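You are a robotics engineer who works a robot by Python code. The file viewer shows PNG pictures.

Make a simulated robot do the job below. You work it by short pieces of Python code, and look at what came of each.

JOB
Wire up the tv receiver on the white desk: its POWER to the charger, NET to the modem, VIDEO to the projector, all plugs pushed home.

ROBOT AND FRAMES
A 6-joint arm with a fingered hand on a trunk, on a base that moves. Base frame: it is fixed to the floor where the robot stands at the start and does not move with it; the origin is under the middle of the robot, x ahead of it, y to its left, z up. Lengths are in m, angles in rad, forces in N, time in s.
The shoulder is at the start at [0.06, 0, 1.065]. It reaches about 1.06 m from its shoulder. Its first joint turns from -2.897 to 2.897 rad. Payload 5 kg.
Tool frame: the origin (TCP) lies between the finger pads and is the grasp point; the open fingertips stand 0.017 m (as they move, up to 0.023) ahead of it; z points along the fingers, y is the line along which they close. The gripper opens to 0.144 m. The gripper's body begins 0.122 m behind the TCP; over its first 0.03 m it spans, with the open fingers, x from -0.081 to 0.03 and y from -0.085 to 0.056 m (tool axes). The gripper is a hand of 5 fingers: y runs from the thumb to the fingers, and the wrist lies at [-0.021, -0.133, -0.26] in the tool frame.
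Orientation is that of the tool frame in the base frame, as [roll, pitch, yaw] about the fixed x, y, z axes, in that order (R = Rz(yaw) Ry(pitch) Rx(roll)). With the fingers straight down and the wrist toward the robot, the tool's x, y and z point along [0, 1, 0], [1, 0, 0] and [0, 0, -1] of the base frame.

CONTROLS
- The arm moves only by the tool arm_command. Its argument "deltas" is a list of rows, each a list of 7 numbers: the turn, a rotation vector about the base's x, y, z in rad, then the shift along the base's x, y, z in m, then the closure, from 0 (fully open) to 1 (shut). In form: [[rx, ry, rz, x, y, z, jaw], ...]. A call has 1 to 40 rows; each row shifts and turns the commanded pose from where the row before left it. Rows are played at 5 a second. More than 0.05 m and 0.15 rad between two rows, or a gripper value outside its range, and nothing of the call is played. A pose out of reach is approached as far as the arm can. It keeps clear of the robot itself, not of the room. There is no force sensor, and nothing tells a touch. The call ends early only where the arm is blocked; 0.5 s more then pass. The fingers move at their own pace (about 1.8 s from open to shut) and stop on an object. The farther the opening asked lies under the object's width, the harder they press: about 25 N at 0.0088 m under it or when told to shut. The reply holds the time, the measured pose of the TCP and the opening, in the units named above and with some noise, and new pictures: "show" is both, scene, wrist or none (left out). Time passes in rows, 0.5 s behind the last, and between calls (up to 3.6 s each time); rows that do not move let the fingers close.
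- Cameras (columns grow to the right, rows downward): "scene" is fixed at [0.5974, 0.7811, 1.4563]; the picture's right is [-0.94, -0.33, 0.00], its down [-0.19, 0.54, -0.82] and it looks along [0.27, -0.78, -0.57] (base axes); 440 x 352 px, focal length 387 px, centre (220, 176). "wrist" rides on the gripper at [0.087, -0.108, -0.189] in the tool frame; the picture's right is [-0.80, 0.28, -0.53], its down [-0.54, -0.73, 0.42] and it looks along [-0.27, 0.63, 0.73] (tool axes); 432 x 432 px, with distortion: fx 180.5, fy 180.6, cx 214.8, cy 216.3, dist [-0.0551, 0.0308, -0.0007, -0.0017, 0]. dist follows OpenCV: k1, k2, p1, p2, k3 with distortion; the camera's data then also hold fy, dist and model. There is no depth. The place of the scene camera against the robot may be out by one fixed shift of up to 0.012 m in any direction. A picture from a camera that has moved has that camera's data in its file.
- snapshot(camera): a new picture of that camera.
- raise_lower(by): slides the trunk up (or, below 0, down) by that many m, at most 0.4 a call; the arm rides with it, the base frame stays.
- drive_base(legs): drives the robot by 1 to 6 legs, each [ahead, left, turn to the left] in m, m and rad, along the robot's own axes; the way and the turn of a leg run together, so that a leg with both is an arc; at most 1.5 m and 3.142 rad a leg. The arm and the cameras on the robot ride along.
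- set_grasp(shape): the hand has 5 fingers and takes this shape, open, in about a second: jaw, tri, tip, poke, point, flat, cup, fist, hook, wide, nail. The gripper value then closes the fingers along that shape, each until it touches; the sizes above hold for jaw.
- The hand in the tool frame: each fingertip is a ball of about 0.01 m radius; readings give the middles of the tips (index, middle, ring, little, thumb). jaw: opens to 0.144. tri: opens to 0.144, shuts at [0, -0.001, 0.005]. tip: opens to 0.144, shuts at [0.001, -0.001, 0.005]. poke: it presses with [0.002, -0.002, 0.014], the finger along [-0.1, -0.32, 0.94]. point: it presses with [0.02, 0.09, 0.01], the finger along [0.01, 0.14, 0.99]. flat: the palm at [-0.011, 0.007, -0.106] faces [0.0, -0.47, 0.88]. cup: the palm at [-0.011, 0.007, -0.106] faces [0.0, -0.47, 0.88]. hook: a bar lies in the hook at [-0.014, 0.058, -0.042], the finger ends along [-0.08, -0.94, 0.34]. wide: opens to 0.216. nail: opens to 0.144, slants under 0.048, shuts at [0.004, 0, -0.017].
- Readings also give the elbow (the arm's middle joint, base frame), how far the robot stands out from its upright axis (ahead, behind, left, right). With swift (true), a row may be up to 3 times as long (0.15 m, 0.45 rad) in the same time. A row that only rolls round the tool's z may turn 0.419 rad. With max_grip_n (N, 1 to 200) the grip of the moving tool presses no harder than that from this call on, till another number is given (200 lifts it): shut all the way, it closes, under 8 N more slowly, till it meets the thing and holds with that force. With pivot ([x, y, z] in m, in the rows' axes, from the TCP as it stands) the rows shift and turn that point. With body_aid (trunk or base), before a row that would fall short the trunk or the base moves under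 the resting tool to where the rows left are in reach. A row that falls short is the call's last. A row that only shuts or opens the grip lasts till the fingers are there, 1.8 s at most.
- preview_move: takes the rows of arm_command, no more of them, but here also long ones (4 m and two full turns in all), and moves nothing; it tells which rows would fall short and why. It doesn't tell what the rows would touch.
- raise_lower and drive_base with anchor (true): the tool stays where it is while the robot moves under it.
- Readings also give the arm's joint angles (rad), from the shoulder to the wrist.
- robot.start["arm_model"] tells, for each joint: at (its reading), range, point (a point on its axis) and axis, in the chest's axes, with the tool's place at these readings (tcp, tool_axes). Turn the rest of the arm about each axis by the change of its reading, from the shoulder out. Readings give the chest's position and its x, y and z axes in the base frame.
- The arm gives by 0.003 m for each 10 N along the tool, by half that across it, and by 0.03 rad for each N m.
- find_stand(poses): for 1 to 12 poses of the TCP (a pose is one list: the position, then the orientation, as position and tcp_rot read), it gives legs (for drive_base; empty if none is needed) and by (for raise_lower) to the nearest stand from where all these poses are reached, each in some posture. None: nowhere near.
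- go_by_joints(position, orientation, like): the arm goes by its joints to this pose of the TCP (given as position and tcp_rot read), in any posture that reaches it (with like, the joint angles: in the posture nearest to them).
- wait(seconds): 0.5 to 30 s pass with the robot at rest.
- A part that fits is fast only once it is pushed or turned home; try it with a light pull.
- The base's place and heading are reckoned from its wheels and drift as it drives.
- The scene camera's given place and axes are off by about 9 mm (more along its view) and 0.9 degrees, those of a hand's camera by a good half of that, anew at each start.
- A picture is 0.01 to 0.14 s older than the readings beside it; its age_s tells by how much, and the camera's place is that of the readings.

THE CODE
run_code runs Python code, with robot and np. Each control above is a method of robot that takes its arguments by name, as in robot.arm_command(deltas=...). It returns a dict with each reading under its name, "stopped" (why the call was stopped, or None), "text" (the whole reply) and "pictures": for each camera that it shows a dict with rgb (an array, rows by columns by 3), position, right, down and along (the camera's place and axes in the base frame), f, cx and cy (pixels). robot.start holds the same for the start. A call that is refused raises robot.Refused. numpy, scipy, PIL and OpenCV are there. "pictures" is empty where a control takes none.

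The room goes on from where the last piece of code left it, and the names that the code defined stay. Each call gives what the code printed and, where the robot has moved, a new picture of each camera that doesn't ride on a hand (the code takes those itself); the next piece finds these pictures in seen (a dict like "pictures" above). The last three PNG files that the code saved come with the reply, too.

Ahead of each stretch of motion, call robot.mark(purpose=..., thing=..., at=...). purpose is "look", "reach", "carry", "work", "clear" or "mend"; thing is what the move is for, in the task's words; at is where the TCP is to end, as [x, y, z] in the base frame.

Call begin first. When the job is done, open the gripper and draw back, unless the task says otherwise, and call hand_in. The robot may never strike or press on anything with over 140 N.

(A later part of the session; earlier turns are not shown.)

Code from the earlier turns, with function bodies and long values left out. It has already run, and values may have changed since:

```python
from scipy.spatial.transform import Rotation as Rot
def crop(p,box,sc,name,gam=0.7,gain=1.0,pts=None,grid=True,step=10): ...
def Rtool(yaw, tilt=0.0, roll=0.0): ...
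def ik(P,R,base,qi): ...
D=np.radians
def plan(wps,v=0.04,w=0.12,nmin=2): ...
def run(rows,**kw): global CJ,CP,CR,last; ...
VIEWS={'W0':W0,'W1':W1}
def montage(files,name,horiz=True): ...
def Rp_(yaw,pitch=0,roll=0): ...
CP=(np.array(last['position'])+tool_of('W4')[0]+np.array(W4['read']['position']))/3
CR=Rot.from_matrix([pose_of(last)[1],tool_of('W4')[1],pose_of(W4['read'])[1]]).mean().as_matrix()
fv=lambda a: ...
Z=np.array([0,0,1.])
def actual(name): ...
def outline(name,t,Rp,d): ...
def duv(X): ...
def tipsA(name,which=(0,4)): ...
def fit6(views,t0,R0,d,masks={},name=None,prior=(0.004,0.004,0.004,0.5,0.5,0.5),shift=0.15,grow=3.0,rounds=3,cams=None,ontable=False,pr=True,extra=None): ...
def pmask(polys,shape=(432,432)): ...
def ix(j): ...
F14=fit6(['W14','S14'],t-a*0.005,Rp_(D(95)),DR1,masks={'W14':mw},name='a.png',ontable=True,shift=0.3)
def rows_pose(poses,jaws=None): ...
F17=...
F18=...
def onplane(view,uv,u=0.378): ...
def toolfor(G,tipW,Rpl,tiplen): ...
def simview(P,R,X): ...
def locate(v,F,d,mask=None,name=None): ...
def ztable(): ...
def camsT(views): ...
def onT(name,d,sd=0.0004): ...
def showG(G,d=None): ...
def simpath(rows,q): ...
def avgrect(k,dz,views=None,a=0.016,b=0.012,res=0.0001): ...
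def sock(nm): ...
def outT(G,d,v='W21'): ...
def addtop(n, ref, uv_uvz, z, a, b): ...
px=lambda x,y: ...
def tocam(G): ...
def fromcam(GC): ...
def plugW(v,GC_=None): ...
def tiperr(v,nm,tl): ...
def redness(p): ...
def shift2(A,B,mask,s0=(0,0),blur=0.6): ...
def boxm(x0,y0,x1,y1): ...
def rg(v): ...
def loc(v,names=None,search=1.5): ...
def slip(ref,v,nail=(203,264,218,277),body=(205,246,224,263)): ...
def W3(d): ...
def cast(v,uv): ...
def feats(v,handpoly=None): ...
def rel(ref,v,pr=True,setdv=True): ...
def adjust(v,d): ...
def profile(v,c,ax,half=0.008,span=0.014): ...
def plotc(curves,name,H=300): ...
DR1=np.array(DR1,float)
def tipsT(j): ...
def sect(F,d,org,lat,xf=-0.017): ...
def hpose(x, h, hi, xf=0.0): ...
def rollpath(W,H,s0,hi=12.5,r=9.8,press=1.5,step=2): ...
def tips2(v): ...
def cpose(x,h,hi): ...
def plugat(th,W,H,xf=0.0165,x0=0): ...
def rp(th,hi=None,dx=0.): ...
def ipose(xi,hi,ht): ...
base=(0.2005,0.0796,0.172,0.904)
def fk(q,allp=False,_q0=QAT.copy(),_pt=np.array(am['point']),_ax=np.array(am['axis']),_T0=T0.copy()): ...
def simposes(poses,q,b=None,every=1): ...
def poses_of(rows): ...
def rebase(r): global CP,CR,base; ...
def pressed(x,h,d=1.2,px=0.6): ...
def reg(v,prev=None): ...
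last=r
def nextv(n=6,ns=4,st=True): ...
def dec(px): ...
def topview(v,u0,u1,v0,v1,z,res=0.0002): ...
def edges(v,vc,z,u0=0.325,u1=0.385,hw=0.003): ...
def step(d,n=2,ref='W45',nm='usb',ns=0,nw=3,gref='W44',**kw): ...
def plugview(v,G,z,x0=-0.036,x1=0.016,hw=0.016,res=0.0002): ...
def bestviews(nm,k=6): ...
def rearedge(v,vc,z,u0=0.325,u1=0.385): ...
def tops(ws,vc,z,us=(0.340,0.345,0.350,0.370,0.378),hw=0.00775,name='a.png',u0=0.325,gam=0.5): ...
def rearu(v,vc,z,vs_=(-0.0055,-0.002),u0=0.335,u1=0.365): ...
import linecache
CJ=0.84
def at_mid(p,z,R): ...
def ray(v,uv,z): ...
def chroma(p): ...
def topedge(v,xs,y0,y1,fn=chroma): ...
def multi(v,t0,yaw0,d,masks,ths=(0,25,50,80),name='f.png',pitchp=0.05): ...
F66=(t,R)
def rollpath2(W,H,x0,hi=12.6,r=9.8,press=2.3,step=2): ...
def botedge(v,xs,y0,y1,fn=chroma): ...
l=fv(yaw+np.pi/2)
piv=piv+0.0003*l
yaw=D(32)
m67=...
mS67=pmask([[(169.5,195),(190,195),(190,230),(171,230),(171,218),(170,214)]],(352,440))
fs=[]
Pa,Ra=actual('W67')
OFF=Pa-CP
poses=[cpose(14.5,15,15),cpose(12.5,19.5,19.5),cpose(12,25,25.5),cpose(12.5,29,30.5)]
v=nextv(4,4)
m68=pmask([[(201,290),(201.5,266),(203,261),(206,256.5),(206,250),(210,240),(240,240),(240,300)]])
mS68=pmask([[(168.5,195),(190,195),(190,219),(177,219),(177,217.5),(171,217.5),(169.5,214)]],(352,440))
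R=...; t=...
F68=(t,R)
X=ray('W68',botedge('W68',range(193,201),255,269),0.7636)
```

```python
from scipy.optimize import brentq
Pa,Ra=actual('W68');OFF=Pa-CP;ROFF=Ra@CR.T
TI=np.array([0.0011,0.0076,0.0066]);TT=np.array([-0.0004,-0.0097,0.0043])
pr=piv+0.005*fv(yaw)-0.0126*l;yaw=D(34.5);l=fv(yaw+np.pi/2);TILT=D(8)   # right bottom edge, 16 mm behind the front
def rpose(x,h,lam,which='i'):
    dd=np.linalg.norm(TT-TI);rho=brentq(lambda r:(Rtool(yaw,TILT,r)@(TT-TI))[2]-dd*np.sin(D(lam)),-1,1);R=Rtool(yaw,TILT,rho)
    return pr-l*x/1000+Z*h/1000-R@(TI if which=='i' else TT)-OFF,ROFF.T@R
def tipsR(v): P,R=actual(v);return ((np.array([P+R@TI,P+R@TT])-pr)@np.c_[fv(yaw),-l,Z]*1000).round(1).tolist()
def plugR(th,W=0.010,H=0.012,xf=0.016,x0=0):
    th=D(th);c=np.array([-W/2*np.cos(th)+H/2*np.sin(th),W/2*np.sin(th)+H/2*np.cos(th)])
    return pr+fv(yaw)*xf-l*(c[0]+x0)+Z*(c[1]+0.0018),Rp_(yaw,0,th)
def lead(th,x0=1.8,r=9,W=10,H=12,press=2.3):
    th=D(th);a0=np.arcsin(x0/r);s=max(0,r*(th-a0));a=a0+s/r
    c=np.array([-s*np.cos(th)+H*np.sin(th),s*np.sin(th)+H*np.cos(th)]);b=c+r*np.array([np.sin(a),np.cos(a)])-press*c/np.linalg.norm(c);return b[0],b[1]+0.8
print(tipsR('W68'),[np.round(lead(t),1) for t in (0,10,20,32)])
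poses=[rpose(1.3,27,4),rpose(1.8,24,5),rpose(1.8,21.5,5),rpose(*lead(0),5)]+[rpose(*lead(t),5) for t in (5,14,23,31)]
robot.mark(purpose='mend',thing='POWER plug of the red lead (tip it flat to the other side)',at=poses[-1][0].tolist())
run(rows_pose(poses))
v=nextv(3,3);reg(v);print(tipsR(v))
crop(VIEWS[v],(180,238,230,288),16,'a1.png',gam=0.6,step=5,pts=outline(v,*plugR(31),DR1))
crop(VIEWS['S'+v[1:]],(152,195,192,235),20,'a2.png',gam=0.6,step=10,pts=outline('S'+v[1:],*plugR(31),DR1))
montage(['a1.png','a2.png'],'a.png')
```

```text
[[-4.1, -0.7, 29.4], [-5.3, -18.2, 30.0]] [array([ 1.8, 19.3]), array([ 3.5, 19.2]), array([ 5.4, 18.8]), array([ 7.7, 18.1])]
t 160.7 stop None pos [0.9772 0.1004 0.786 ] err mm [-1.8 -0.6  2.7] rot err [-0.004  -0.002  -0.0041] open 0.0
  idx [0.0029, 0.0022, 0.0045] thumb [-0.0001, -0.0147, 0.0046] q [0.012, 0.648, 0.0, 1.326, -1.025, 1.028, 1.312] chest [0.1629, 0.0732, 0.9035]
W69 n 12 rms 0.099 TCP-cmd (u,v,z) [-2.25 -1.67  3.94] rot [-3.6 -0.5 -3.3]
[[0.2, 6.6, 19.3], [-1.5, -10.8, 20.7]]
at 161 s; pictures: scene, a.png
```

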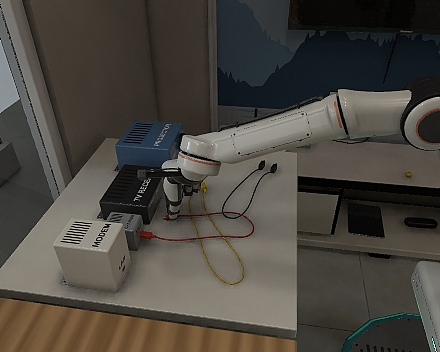

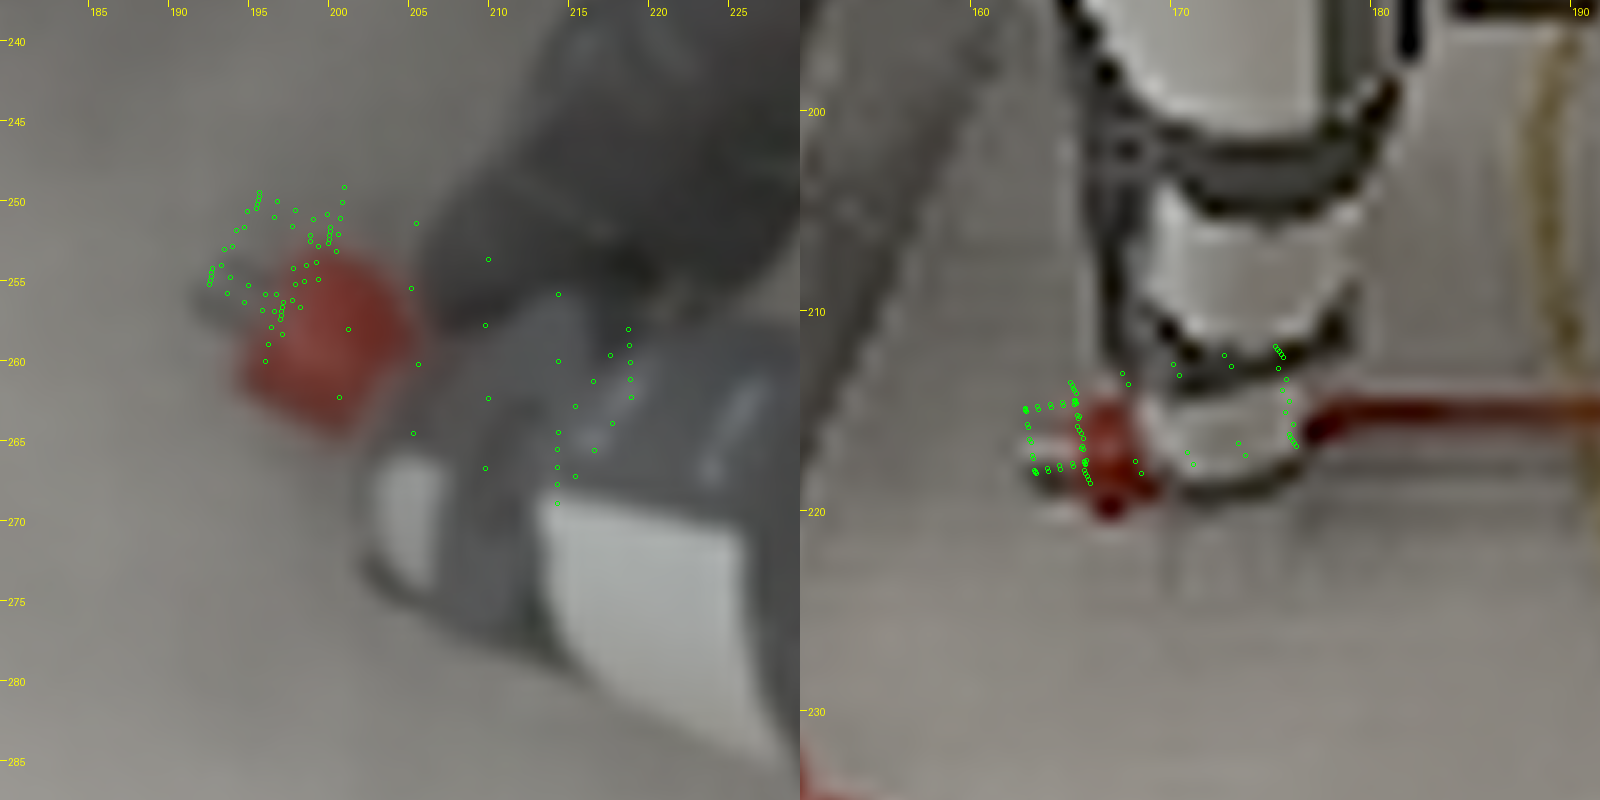

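```python
TI=np.array([0.0029,0.0022,0.0045]);TT=np.array([-0.0001,-0.0147,0.0046]);print(tipsR('W69'))
def lead2(th):
    x,h=lead(th,x0=1.5,press=0);return x,h-1.4
poses=[rpose(*lead2(t),lam) for t,lam in ((7,3),(16,6),(25,8),(33,9))]
robot.mark(purpose='mend',thing='POWER plug of the red lead (tip it flat to the other side)',at=poses[-1][0].tolist())
print([((p[0]-CP)@np.c_[-l,Z]*1000).round(1) for p in poses])
run(rows_pose(poses))
v=nextv(3,3);reg(v);print(tipsR(v),((tipsA(v)-pr)@np.c_[fv(yaw),-l,Z]*1000).round(1).tolist())
crop(VIEWS[v],(180,238,230,288),16,'a1.png',gam=0.6,step=5,pts=outline(v,*plugR(33),DR1))
crop(VIEWS['S'+v[1:]],(152,195,192,235),20,'a2.png',gam=0.6,step=10,pts=outline('S'+v[1:],*plugR(33),DR1))
montage(['a1.png','a2.png'],'a.png')
```

```text
[[1.8, 1.1, 21.4], [-1.1, -15.8, 20.3]]
[array([1.4, 0.1]), array([ 3.5, -0.1]), array([ 5.5, -0.5]), array([ 7.2, -0.9])]
t 162.0 stop None pos [0.9808 0.0919 0.786 ] err mm [-1.  -2.3  3.6] rot err [ 0.0006 -0.0077 -0.0051] open 0.0
  idx [0.0029, 0.0022, 0.0045] thumb [-0.0001, -0.0147, 0.0046] q [0.105, 0.717, 0.0, 1.152, -0.716, 1.131, 0.979] chest [0.1628, 0.0732, 0.9035]
W70 n 11 rms 0.046 TCP-cmd (u,v,z) [-2.02 -1.37  4.31] rot [ 0.5 -5.8 -4.6]
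[[0.6, 7.2, 20.5], [-2.2, -9.5, 23.1]] [[0.6, 7.2, 20.5], [-2.2, -9.5, 23.1]]
at 162 s; pictures: scene, a.png
```

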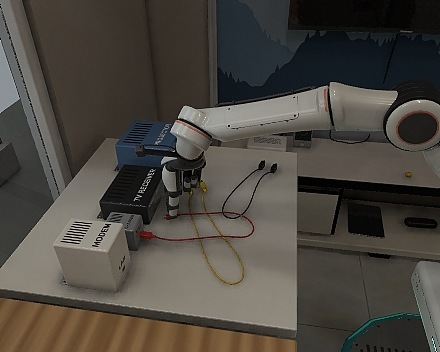

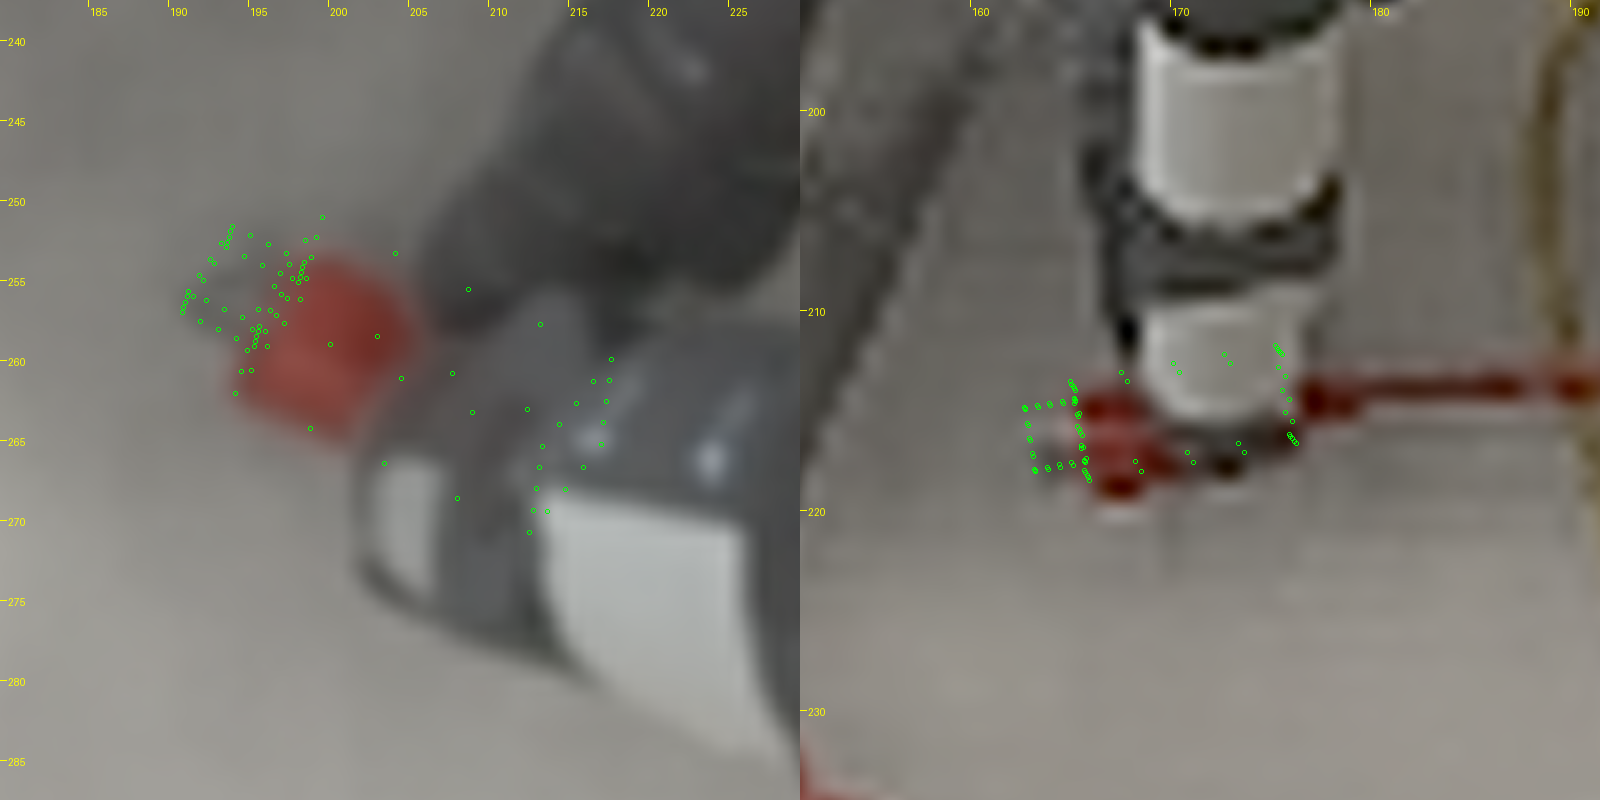

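```python
m70=pmask([[(200.5,290),(201,267),(203,262),(205.3,258),(205.5,251),(210,240),(240,240),(240,300)]])
mS70=pmask([[(167,195),(190,195),(190,219),(177,219),(177,217),(170,216.5),(167,213)]],(352,440))
mS69=pmask([[(165.5,195),(190,195),(190,221),(177,221),(170,220),(168.3,215),(165.5,212.5)]],(352,440))
def multiR(v,t0,d,masks,ths,name='f.png'):
    res=[];vs=list(masks)
    for th in ths:
        t,R,c=fit6(vs,t0,Rp_(yaw,0,D(th)),d,masks=masks,shift=0.1,prior=(0.004,0.004,0.003,0.3,0.05,0.2));res.append((c,t,R))
        print('    ',sect((t,R),d,pr,-l).tolist(),'front ahead',round((t-pr)@fv(yaw)*1000,1))
    c,t,R=min(res,key=lambda a:a[0]);fit6(vs,t,R,d,masks=masks,shift=0.1,name=name,rounds=1,pr=False);return t,R
F69=multiR('W69',plugR(5)[0],DR1,{'W69':m70,'S69':mS69},(0,30))
F70=multiR('W70',plugR(15,x0=0.002)[0],DR1,{'W70':m70,'S70':mS70},(0,20,40))
```

```text
front [0.9904 0.1122 0.7686] roll -8.8 pitch-up 0.5 yaw 36.0 shifts [[0.0, 0.0], [-0.02, -0.01]] cost 37.7 sd mm [0.36 0.66 0.94] deg [2.5 1.7 2. ]
     [[1.7, 1.5], [-8.2, 0.0], [-10.0, 11.9], [-0.2, 13.4]] front ahead 16.8
front [0.9913 0.1099 0.7655] roll 31.7 pitch-up -0.6 yaw 32.1 shifts [[0.01, 0.01], [-0.02, 0.0]] cost 62.7 sd mm [0.29 0.75 0.4 ] deg [3.5 1.3 2.3]
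     [[-1.8, -3.8], [-10.3, 1.4], [-4.0, 11.6], [4.5, 6.4]] front ahead 16.3
front [0.9907 0.1093 0.7693] roll 8.5 pitch-up 1.0 yaw 36.5 shifts [[-0.0, -0.0], [0.0, -0.01]] cost 58.2 sd mm [0.3  0.44 0.72] deg [2.4 1.8 1.8]
     [[2.6, 0.5], [-7.3, 2.0], [-5.6, 13.8], [4.3, 12.3]] front ahead 15.4
front [0.9907 0.1093 0.7692] roll 10.1 pitch-up 1.3 yaw 36.8 shifts [[-0.0, 0.0], [-0.01, -0.01]] cost 58.4 sd mm [0.3  0.63 0.57] deg [2.4 1.6 2.2]
     [[2.5, 0.2], [-7.3, 1.9], [-5.2, 13.7], [4.6, 12.0]] front ahead 15.4
front [0.9913 0.1086 0.7687] roll 61.1 pitch-up -5.1 yaw 28.9 shifts [[-0.02, 0.01], [0.01, -0.02]] cost 65.2 sd mm [0.35 0.79 0.38] deg [3.4 1.1 3.1]
     [[-5.6, 1.2], [-10.4, 9.9], [0.1, 15.7], [4.9, 6.9]] front ahead 15.5
at 162 s; pictures: f.png
```

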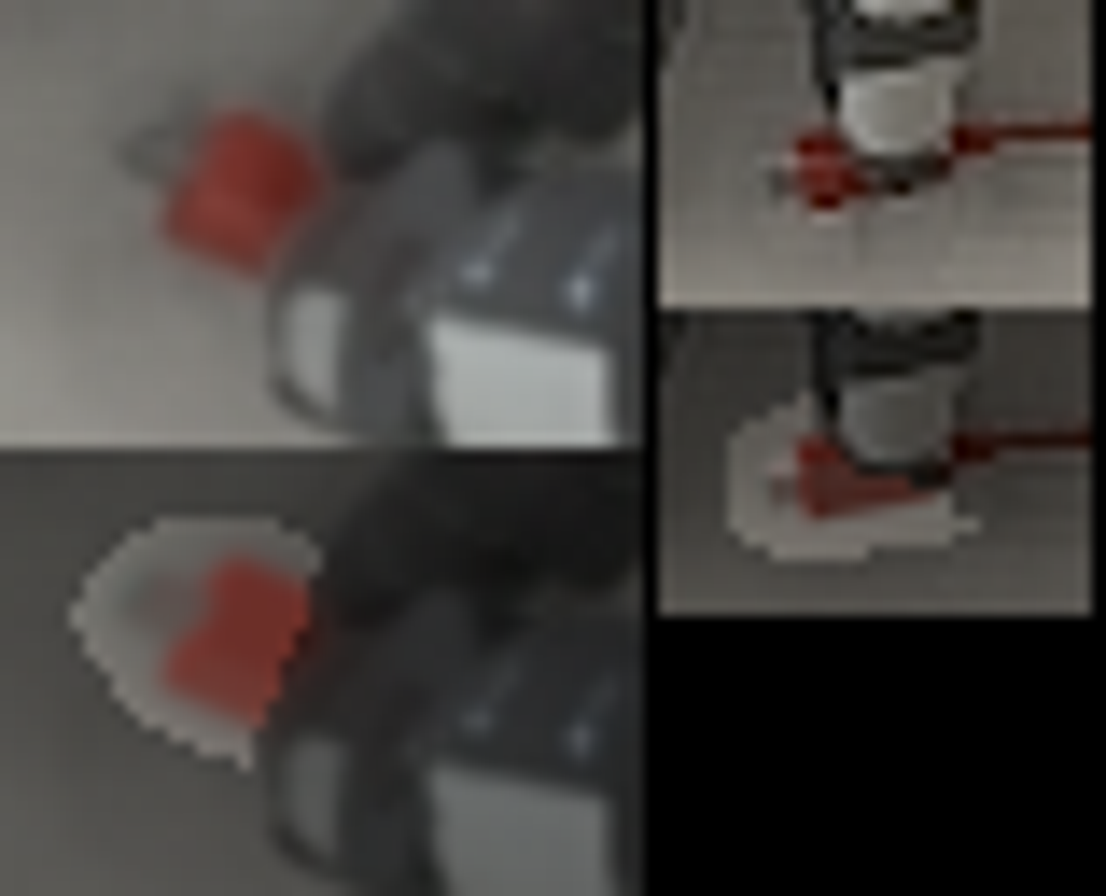

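```python
Pa,Ra=actual('W70');OFF=Pa-CP;OFF[2]=0.0030;ROFF=Rot.from_rotvec(Rot.from_matrix(Ra@CR.T).as_rotvec()*0.6).as_matrix()
pr=pr-l*0.0018;yaw=D(35.5);l=fv(yaw+np.pi/2)
TI=np.array([0.0011,0.0105,0.0060]);TT=np.array([-0.0001,-0.0125,0.0044])
for lam in (-18,0,27): 
    P,R=rpose(3,21,lam);q,e=ik(P,R,base,last['joint angles']);print(lam,q.round(2),round(e,4))
wps=[(CP+Z*0.006,CR,0.985,0.006),(*rpose(3.4,27,-3),0.985),(*rpose(3.4,25,-18),0.985)]
rows=plan(wps,v=0.006,w=0.11)
for i,r_ in enumerate(rows): r_[6]=1.0 if i<1 else 0.985
robot.mark(purpose='mend',thing='POWER plug of the red lead (tip it flat to the other side)',at=wps[-1][0].tolist())
print(len(rows));run(rows,max_grip_n=25)
v=nextv(3,3);reg(v);print(tipsR(v),((tipsA(v)-pr)@np.c_[fv(yaw),-l,Z]*1000).round(1).tolist())
crop(VIEWS[v],(180,238,230,288),16,'a1.png',gam=0.6,step=5,pts=outline(v,*plugR(0),DR1))
crop(VIEWS['S'+v[1:]],(152,195,192,235),20,'a2.png',gam=0.6,step=10,pts=outline('S'+v[1:],*plugR(0),DR1))
montage(['a1.png','a2.png'],'a.png')
```

```text
-18 [-0.1   0.64  0.    1.52 -1.58  1.07  1.79] 0.0
0 [ 0.    0.64  0.    1.35 -1.05  1.    1.34] 0.0
27 [ 0.17  0.85  0.    0.9  -0.53  1.38  0.67] 0.0
8
t 164.0 stop None pos [0.9737 0.1031 0.7874] err mm [-1.7 -1.8  2.1] rot err [ 0.0037 -0.0066  0.0001] open 0.0
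  idx [0.0039, 0.0062, 0.0062] thumb [0.0001, -0.0085, 0.0047] q [-0.101, 0.616, 0.0, 1.539, -1.588, 1.063, 1.798] chest [0.163, 0.0734, 0.9035]
W71 n 11 rms 0.134 TCP-cmd (u,v,z) [-2.64 -1.35  3.16] rot [ 3.5 -7.5 -0.3]
[[-0.5, 3.1, 25.2], [-1.9, -18.8, 18.0]] [[2.3, -1.0, 23.8], [-1.7, -15.0, 19.3]]
at 164 s; pictures: scene, a.png
```

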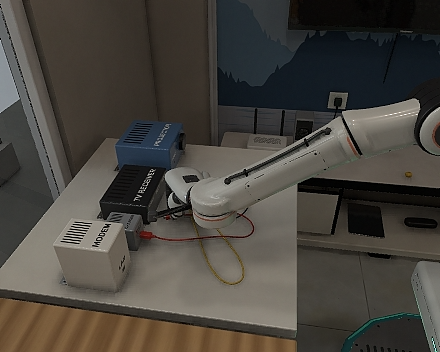

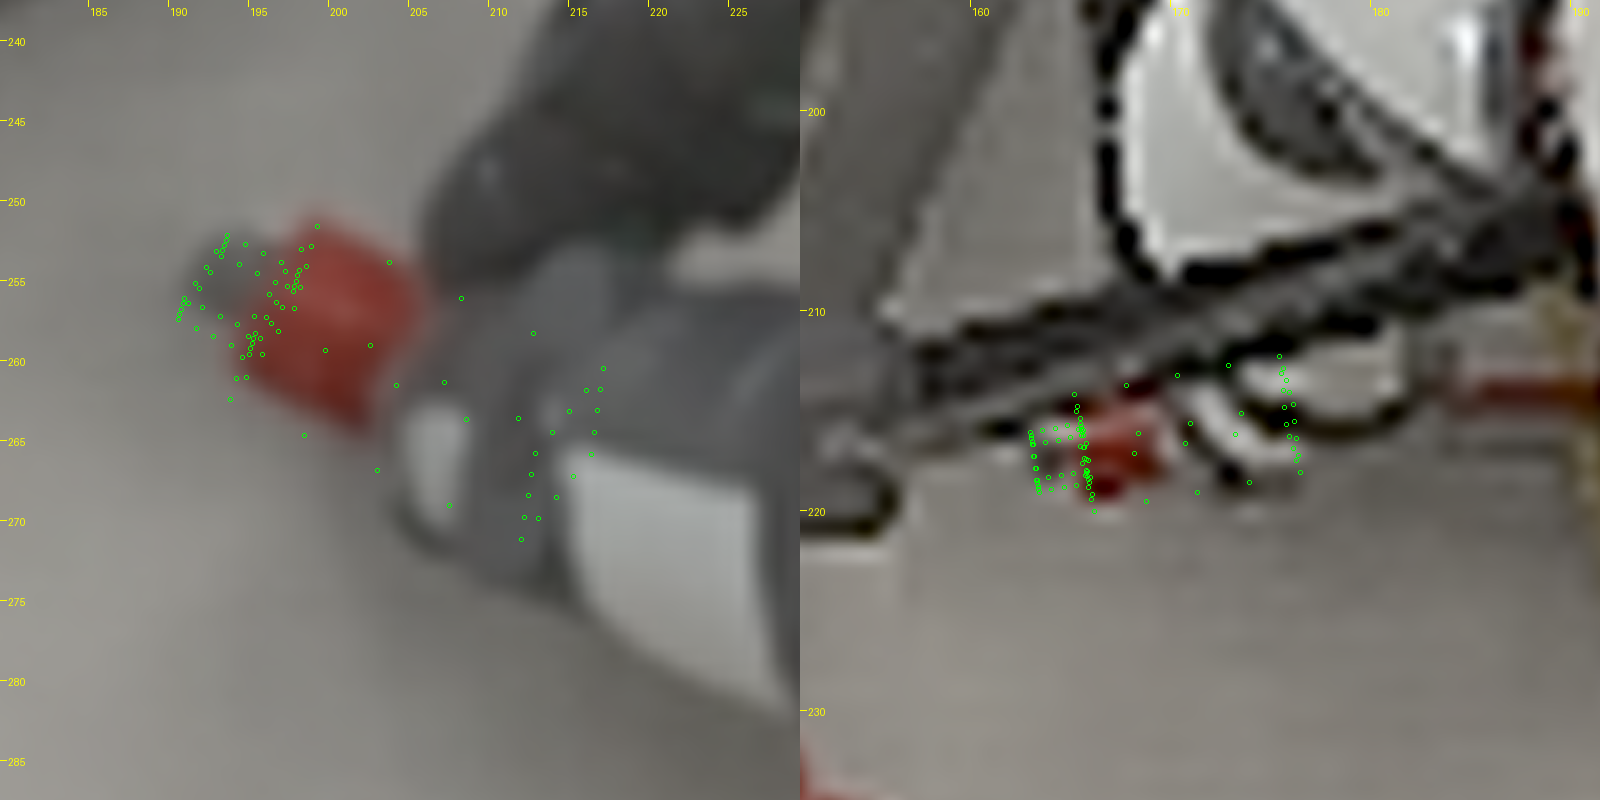

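```python
Pa,Ra=actual('W71');OFF=Pa-CP;ROFF=Rot.from_rotvec(Rot.from_matrix(Ra@CR.T).as_rotvec()*0.6).as_matrix()
TI=np.array([0.0035,0.0063,0.0062]);TT=np.array([0.0001,-0.0086,0.0047]);print(tipsR('W71'))
def rigid(th,c=(-3.0,21.0),press=1.6):
    a=D(th);return c[0]*np.cos(a)+c[1]*np.sin(a),-c[0]*np.sin(a)+c[1]*np.cos(a)+0.8-press
poses=[rpose(-2.6,22.2,-18),rpose(*rigid(0),-18)]+[rpose(*rigid(t),-18+t) for t in (4,11,18.5,26,33.5,41,46)]
robot.mark(purpose='mend',thing='POWER plug of the red lead (tip it flat to the other side)',at=poses[-1][0].tolist())
run(rows_pose(poses))
v=nextv(3,3);reg(v);print(tipsR(v),((tipsA(v)-pr)@np.c_[fv(yaw),-l,Z]*1000).round(1).tolist(),rigid(46))
crop(VIEWS[v],(180,238,230,288),16,'a1.png',gam=0.6,step=5,pts=outline(v,*plugR(46),DR1))
crop(VIEWS['S'+v[1:]],(152,195,192,235),20,'a2.png',gam=0.6,step=10,pts=outline('S'+v[1:],*plugR(46),DR1))
montage(['a1.png','a2.png'],'a.png')
crop(VIEWS[v],(130,130,330,330),4,'b.png',gam=0.6,step=20)
```

```text
[[1.9, -0.9, 23.8], [-1.7, -15.1, 19.2]]
t 166.3 stop None pos [0.9834 0.0858 0.7853] err mm [-1.2 -3.   2.9] rot err [ 0.0022 -0.005   0.0004] open 0.0
  idx [0.0033, 0.003, 0.0047] thumb [-0.0035, -0.0114, 0.0055] q [0.201, 0.869, 0.0, 0.862, -0.513, 1.408, 0.627] chest [0.163, 0.073, 0.9035]
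W72 n 8 rms 0.067 TCP-cmd (u,v,z) [-2.94 -1.65  4.81] rot [-1.2 -4.6  0.3]
[[-0.4, 13.2, 17.6], [-4.0, 0.1, 24.8]] [[-0.8, 10.8, 20.3], [-7.4, -3.0, 24.8]] (np.float64(13.022160695734682), np.float64(15.945845180654898))
at 166 s; pictures: scene, a.png, b.png
```

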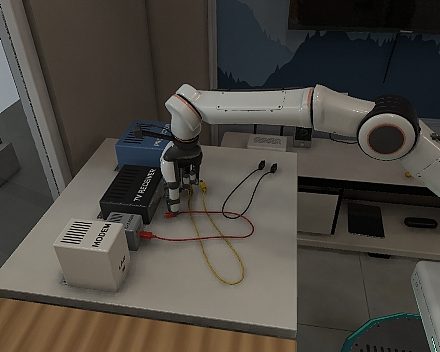

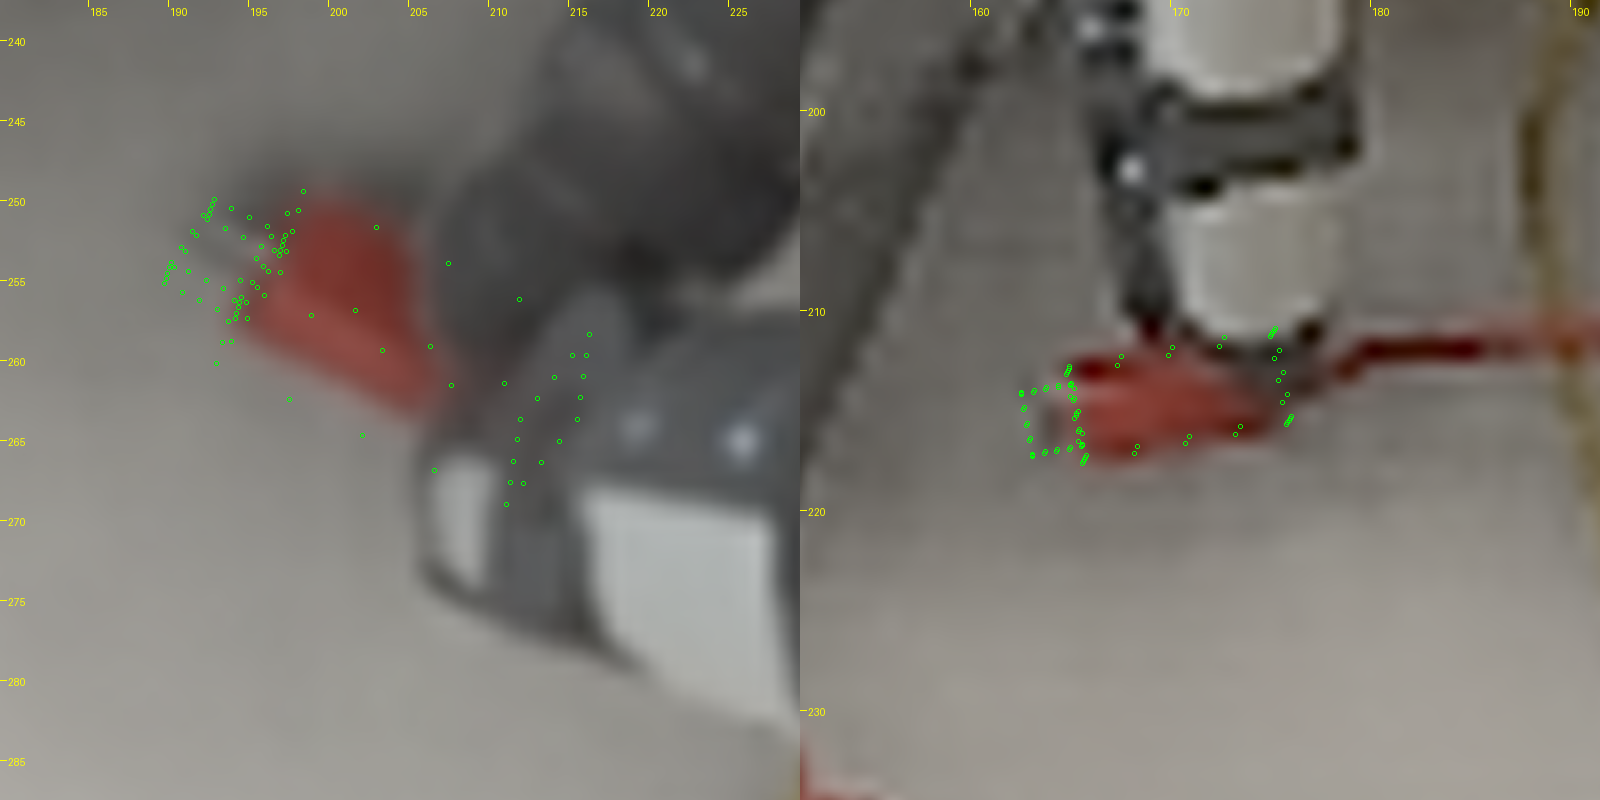

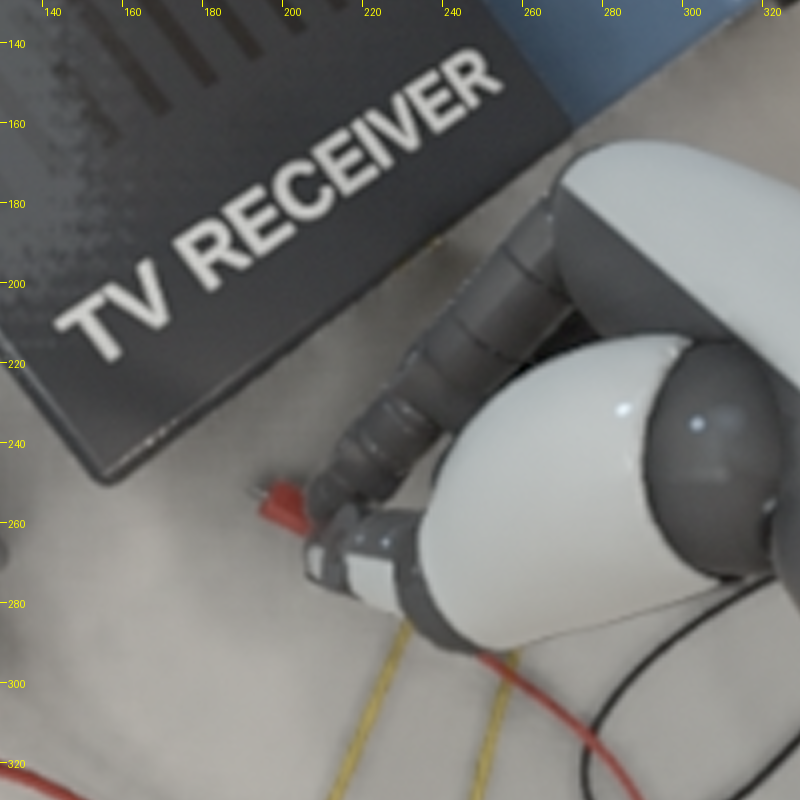

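```python
TI=np.array([0.0033,0.003,0.0047]);TT=np.array([-0.0035,-0.0114,0.0055])
P,R=actual('W72');ft=(P+R@TT-pr)@fv(yaw);print(tipsR('W72'))
def tpose(x,h,lam):
    P,R=rpose(x,h,lam,'t');return P+fv(yaw)*ft,R
poses=[tpose(*a) for a in [(-1.8,22.9,18),(-0.2,22.2,15),(2,21.2,12),(4.3,20.2,9),(6.3,19.3,6),(7.5,18.7,4)]]
print([((p[0]-CP)@np.c_[fv(yaw),-l,Z]*1000).round(1) for p in poses],[round(Rot.from_matrix(p[1]@CR.T).magnitude(),2) for p in poses])
robot.mark(purpose='mend',thing='POWER plug of the red lead (tip it flat to the other side)',at=poses[-1][0].tolist())
run(rows_pose(poses),max_grip_n=15)
v=nextv(3,3);reg(v);print(tipsR(v),((tipsA(v)-pr)@np.c_[fv(yaw),-l,Z]*1000).round(1).tolist())
crop(VIEWS[v],(180,238,230,288),16,'a1.png',gam=0.6,step=5,pts=outline(v,*plugR(90),DR1))
crop(VIEWS['S'+v[1:]],(152,195,192,235),20,'a2.png',gam=0.6,step=10,pts=outline('S'+v[1:],*plugR(90),DR1))
montage(['a1.png','a2.png'],'a.png')
```

```text
[[-0.8, 10.8, 20.3], [-7.4, -3.0, 24.8]]
[array([-0.4,  1.4, -0.7]), array([-0.4,  2.9, -0.6]), array([-0.4,  5. , -0.9]), array([-0.4,  7.2, -1.1]), array([-0.4,  9.1, -1.3]), array([-0.4, 10.1, -1.4])] [0.03, 0.03, 0.09, 0.14, 0.2, 0.24]
t 168.0 stop None pos [0.9893 0.0782 0.7851] err mm [-0.9 -2.1  4.2] rot err [ 0.006   0.0016 -0.0035] open 0.0
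  idx [0.0038, -0.0008, 0.0043] thumb [-0.0033, -0.0127, 0.0057] q [0.134, 0.75, 0.0, 1.094, -0.684, 1.148, 0.899] chest [0.1628, 0.0731, 0.9035]
W73 n 11 rms 0.061 TCP-cmd (u,v,z) [-2.39 -1.86  5.07] rot [ 6.9  0.1 -3.1]
[[-0.8, 22.5, 19.5], [-7.4, 8.0, 20.7]] [[-0.4, 18.9, 20.7], [-7.2, 6.7, 20.8]]
at 170 s; pictures: scene, a.png
```

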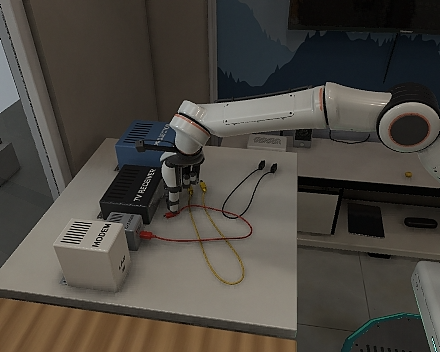

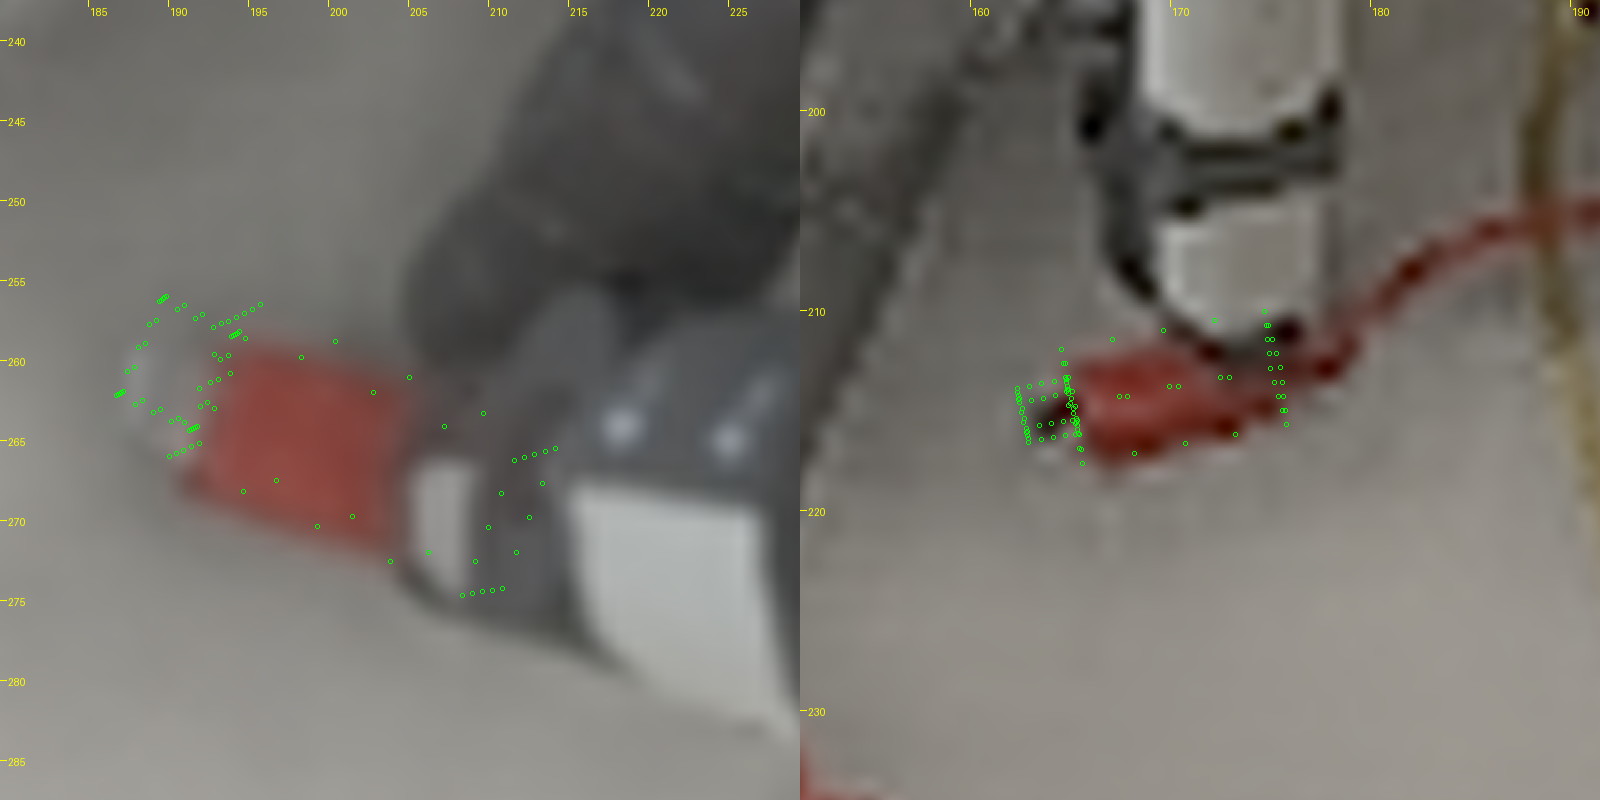

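```python
robot.mark(purpose='mend',thing='POWER plug of the red lead (tip it flat to the other side)',at=(CP+Z*0.0045).tolist())
run([[0,0,0,0,0,0.0015,CJ]]*3)
v=nextv(3,3);reg(v);print(tipsR(v),((tipsA(v)-pr)@np.c_[fv(yaw),-l,Z]*1000).round(1).tolist())
crop(VIEWS[v],(180,238,230,288),16,'a1.png',gam=0.6,step=5,pts=outline(v,*plugR(90,x0=-0.002),DR1))
crop(VIEWS['S'+v[1:]],(152,195,192,235),20,'a2.png',gam=0.6,step=10,pts=outline('S'+v[1:],*plugR(90,x0=-0.002),DR1))
montage(['a1.png','a2.png'],'a.png')
```

```text
t 171.4 stop None pos [0.9901 0.0771 0.7858] err mm [-0.1 -3.2  0.4] rot err [ 0.0052  0.001  -0.0046] open 0.0
  idx [0.0031, 0.0016, 0.0047] thumb [-0.0035, -0.0115, 0.0049] q [0.133, 0.75, 0.0, 1.091, -0.689, 1.152, 0.901] chest [0.1632, 0.0731, 0.9034]
W74 n 10 rms 0.071 TCP-cmd (u,v,z) [-1.78 -2.03  1.77] rot [ 3.1  0.2 -3.8]
[[-0.3, 22.9, 20.7], [-6.9, 8.5, 21.9]] [[-0.5, 21.6, 20.9], [-7.0, 8.5, 22.5]]
at 172 s; pictures: scene, a.png
```

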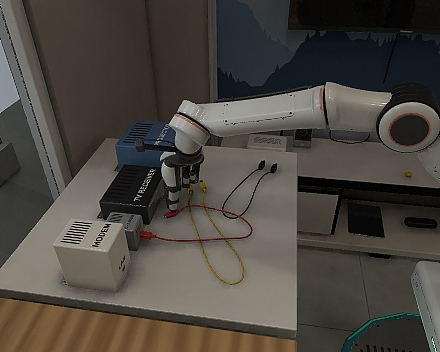

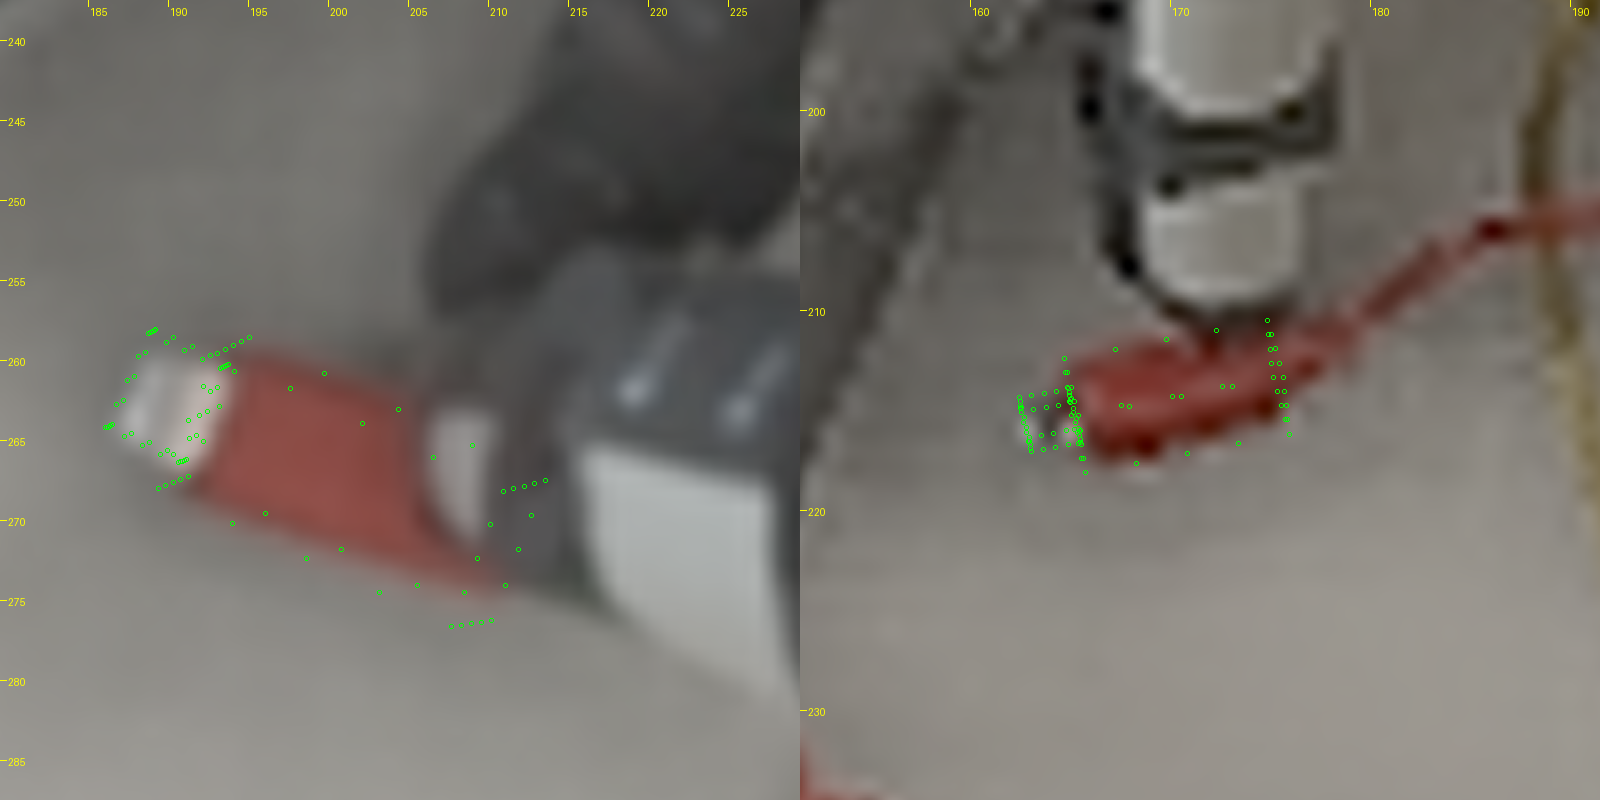

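```python
robot.mark(purpose='mend',thing='POWER plug of the red lead (tip it flat to the other side)',at=(CP+Z*0.005).tolist())
run([[0,0,0,0,0,0.0025,CJ]]*2,max_grip_n=8)
v=nextv(4,4);reg(v);print(tipsR(v),((tipsA(v)-pr)@np.c_[fv(yaw),-l,Z]*1000).round(1).tolist())
crop(VIEWS[v],(175,240,225,290),16,'a1.png',gam=0.6,step=5,pts=outline(v,*plugR(90,x0=-0.002),DR1))
crop(VIEWS['S'+v[1:]],(152,195,192,235),20,'a2.png',gam=0.6,step=10,pts=outline('S'+v[1:],*plugR(90,x0=-0.002),DR1))
montage(['a1.png','a2.png'],'a.png')
```

```text
t 173.6 stop None pos [0.9886 0.0781 0.792 ] err mm [-1.6 -2.2  1.6] rot err [ 0.0044 -0.0031 -0.005 ] open 0.0
  idx [0.0032, 0.0027, 0.005] thumb [-0.0026, -0.0099, 0.0046] q [0.133, 0.745, 0.0, 1.086, -0.689, 1.162, 0.894] chest [0.1632, 0.0731, 0.9035]
W75 n 11 rms 0.044 TCP-cmd (u,v,z) [-1.98 -2.24  1.78] rot [ 3.3 -0.3 -3.7]
[[-0.6, 23.1, 25.7], [-7.2, 8.6, 26.9]] [[-0.7, 22.7, 25.4], [-6.4, 10.2, 27.6]]
at 176 s; pictures: scene, a.png
```

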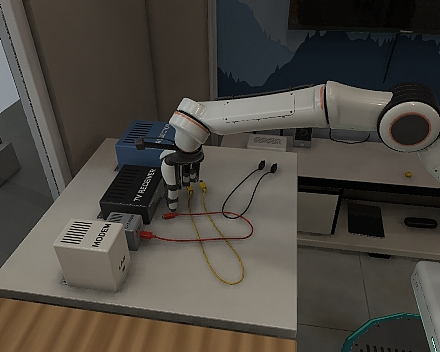

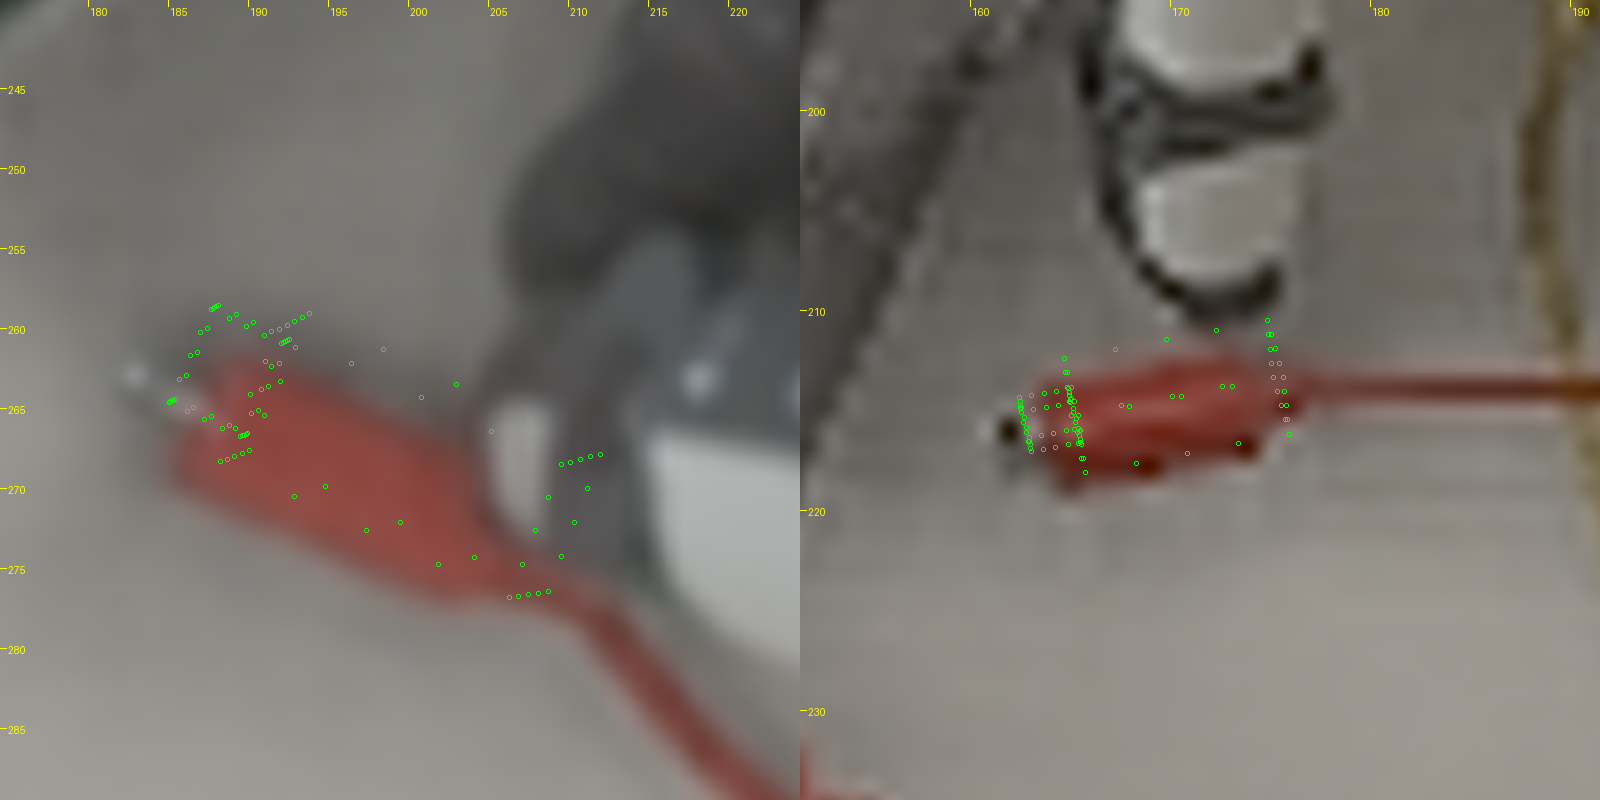

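```python
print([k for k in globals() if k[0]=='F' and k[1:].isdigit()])
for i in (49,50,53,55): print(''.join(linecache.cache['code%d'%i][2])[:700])
fs=[]
for w,F in (('W15',F14),('W16',F14),('W17',F17),('W18',F18)):
    crop(VIEWS[w],(182,236,226,280),9,w+'.png',gam=0.6,step=10,pts=outline(w,F[0],F[1],DR1));fs.append(w+'.png')
montage(fs,'a.png')
fs=[]
for w,F in (('S15',F14),('S16',F14),('S17',F17),('S18',F18)):
    crop(VIEWS[w],(250,234,283,264),12,w+'.png',gam=0.6,step=10,pts=outline(w,F[0],F[1],DR1));fs.append(w+'.png')
montage(fs,'b.png')
```

```text
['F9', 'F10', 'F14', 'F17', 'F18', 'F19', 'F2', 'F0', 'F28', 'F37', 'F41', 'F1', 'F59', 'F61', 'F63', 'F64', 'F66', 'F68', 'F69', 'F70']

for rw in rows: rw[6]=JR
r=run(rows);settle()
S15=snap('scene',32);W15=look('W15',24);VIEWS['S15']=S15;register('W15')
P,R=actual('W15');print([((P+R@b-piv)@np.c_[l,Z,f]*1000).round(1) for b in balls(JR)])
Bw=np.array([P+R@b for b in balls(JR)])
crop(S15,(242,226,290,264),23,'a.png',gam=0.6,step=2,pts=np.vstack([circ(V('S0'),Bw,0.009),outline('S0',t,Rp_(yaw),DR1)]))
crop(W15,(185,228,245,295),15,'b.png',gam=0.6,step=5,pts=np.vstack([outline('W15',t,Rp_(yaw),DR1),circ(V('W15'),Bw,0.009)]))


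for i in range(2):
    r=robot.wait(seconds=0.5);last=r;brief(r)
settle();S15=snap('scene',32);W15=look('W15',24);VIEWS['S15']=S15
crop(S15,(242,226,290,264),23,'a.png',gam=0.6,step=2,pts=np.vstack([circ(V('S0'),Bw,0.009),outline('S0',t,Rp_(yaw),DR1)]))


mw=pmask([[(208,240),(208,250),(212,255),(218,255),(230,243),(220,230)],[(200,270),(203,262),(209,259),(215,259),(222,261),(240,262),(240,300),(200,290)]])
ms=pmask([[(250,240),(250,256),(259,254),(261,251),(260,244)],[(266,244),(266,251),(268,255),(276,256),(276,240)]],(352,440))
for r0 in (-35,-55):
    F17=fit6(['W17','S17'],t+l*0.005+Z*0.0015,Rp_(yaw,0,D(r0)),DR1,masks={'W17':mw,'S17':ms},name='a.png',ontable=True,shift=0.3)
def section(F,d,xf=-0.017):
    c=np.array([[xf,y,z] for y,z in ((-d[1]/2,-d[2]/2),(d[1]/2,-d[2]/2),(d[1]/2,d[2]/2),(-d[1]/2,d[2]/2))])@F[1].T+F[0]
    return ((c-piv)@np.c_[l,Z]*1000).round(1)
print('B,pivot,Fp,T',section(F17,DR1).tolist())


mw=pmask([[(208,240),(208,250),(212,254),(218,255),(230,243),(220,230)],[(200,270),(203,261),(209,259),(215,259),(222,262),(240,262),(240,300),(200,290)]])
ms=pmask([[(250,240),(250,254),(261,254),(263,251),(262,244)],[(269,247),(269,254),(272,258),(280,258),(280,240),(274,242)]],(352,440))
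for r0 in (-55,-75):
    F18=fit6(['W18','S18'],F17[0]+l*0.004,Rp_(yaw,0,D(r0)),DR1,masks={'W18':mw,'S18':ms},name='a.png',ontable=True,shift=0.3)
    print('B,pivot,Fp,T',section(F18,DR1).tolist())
at 176 s; pictures: a.png, b.png
```

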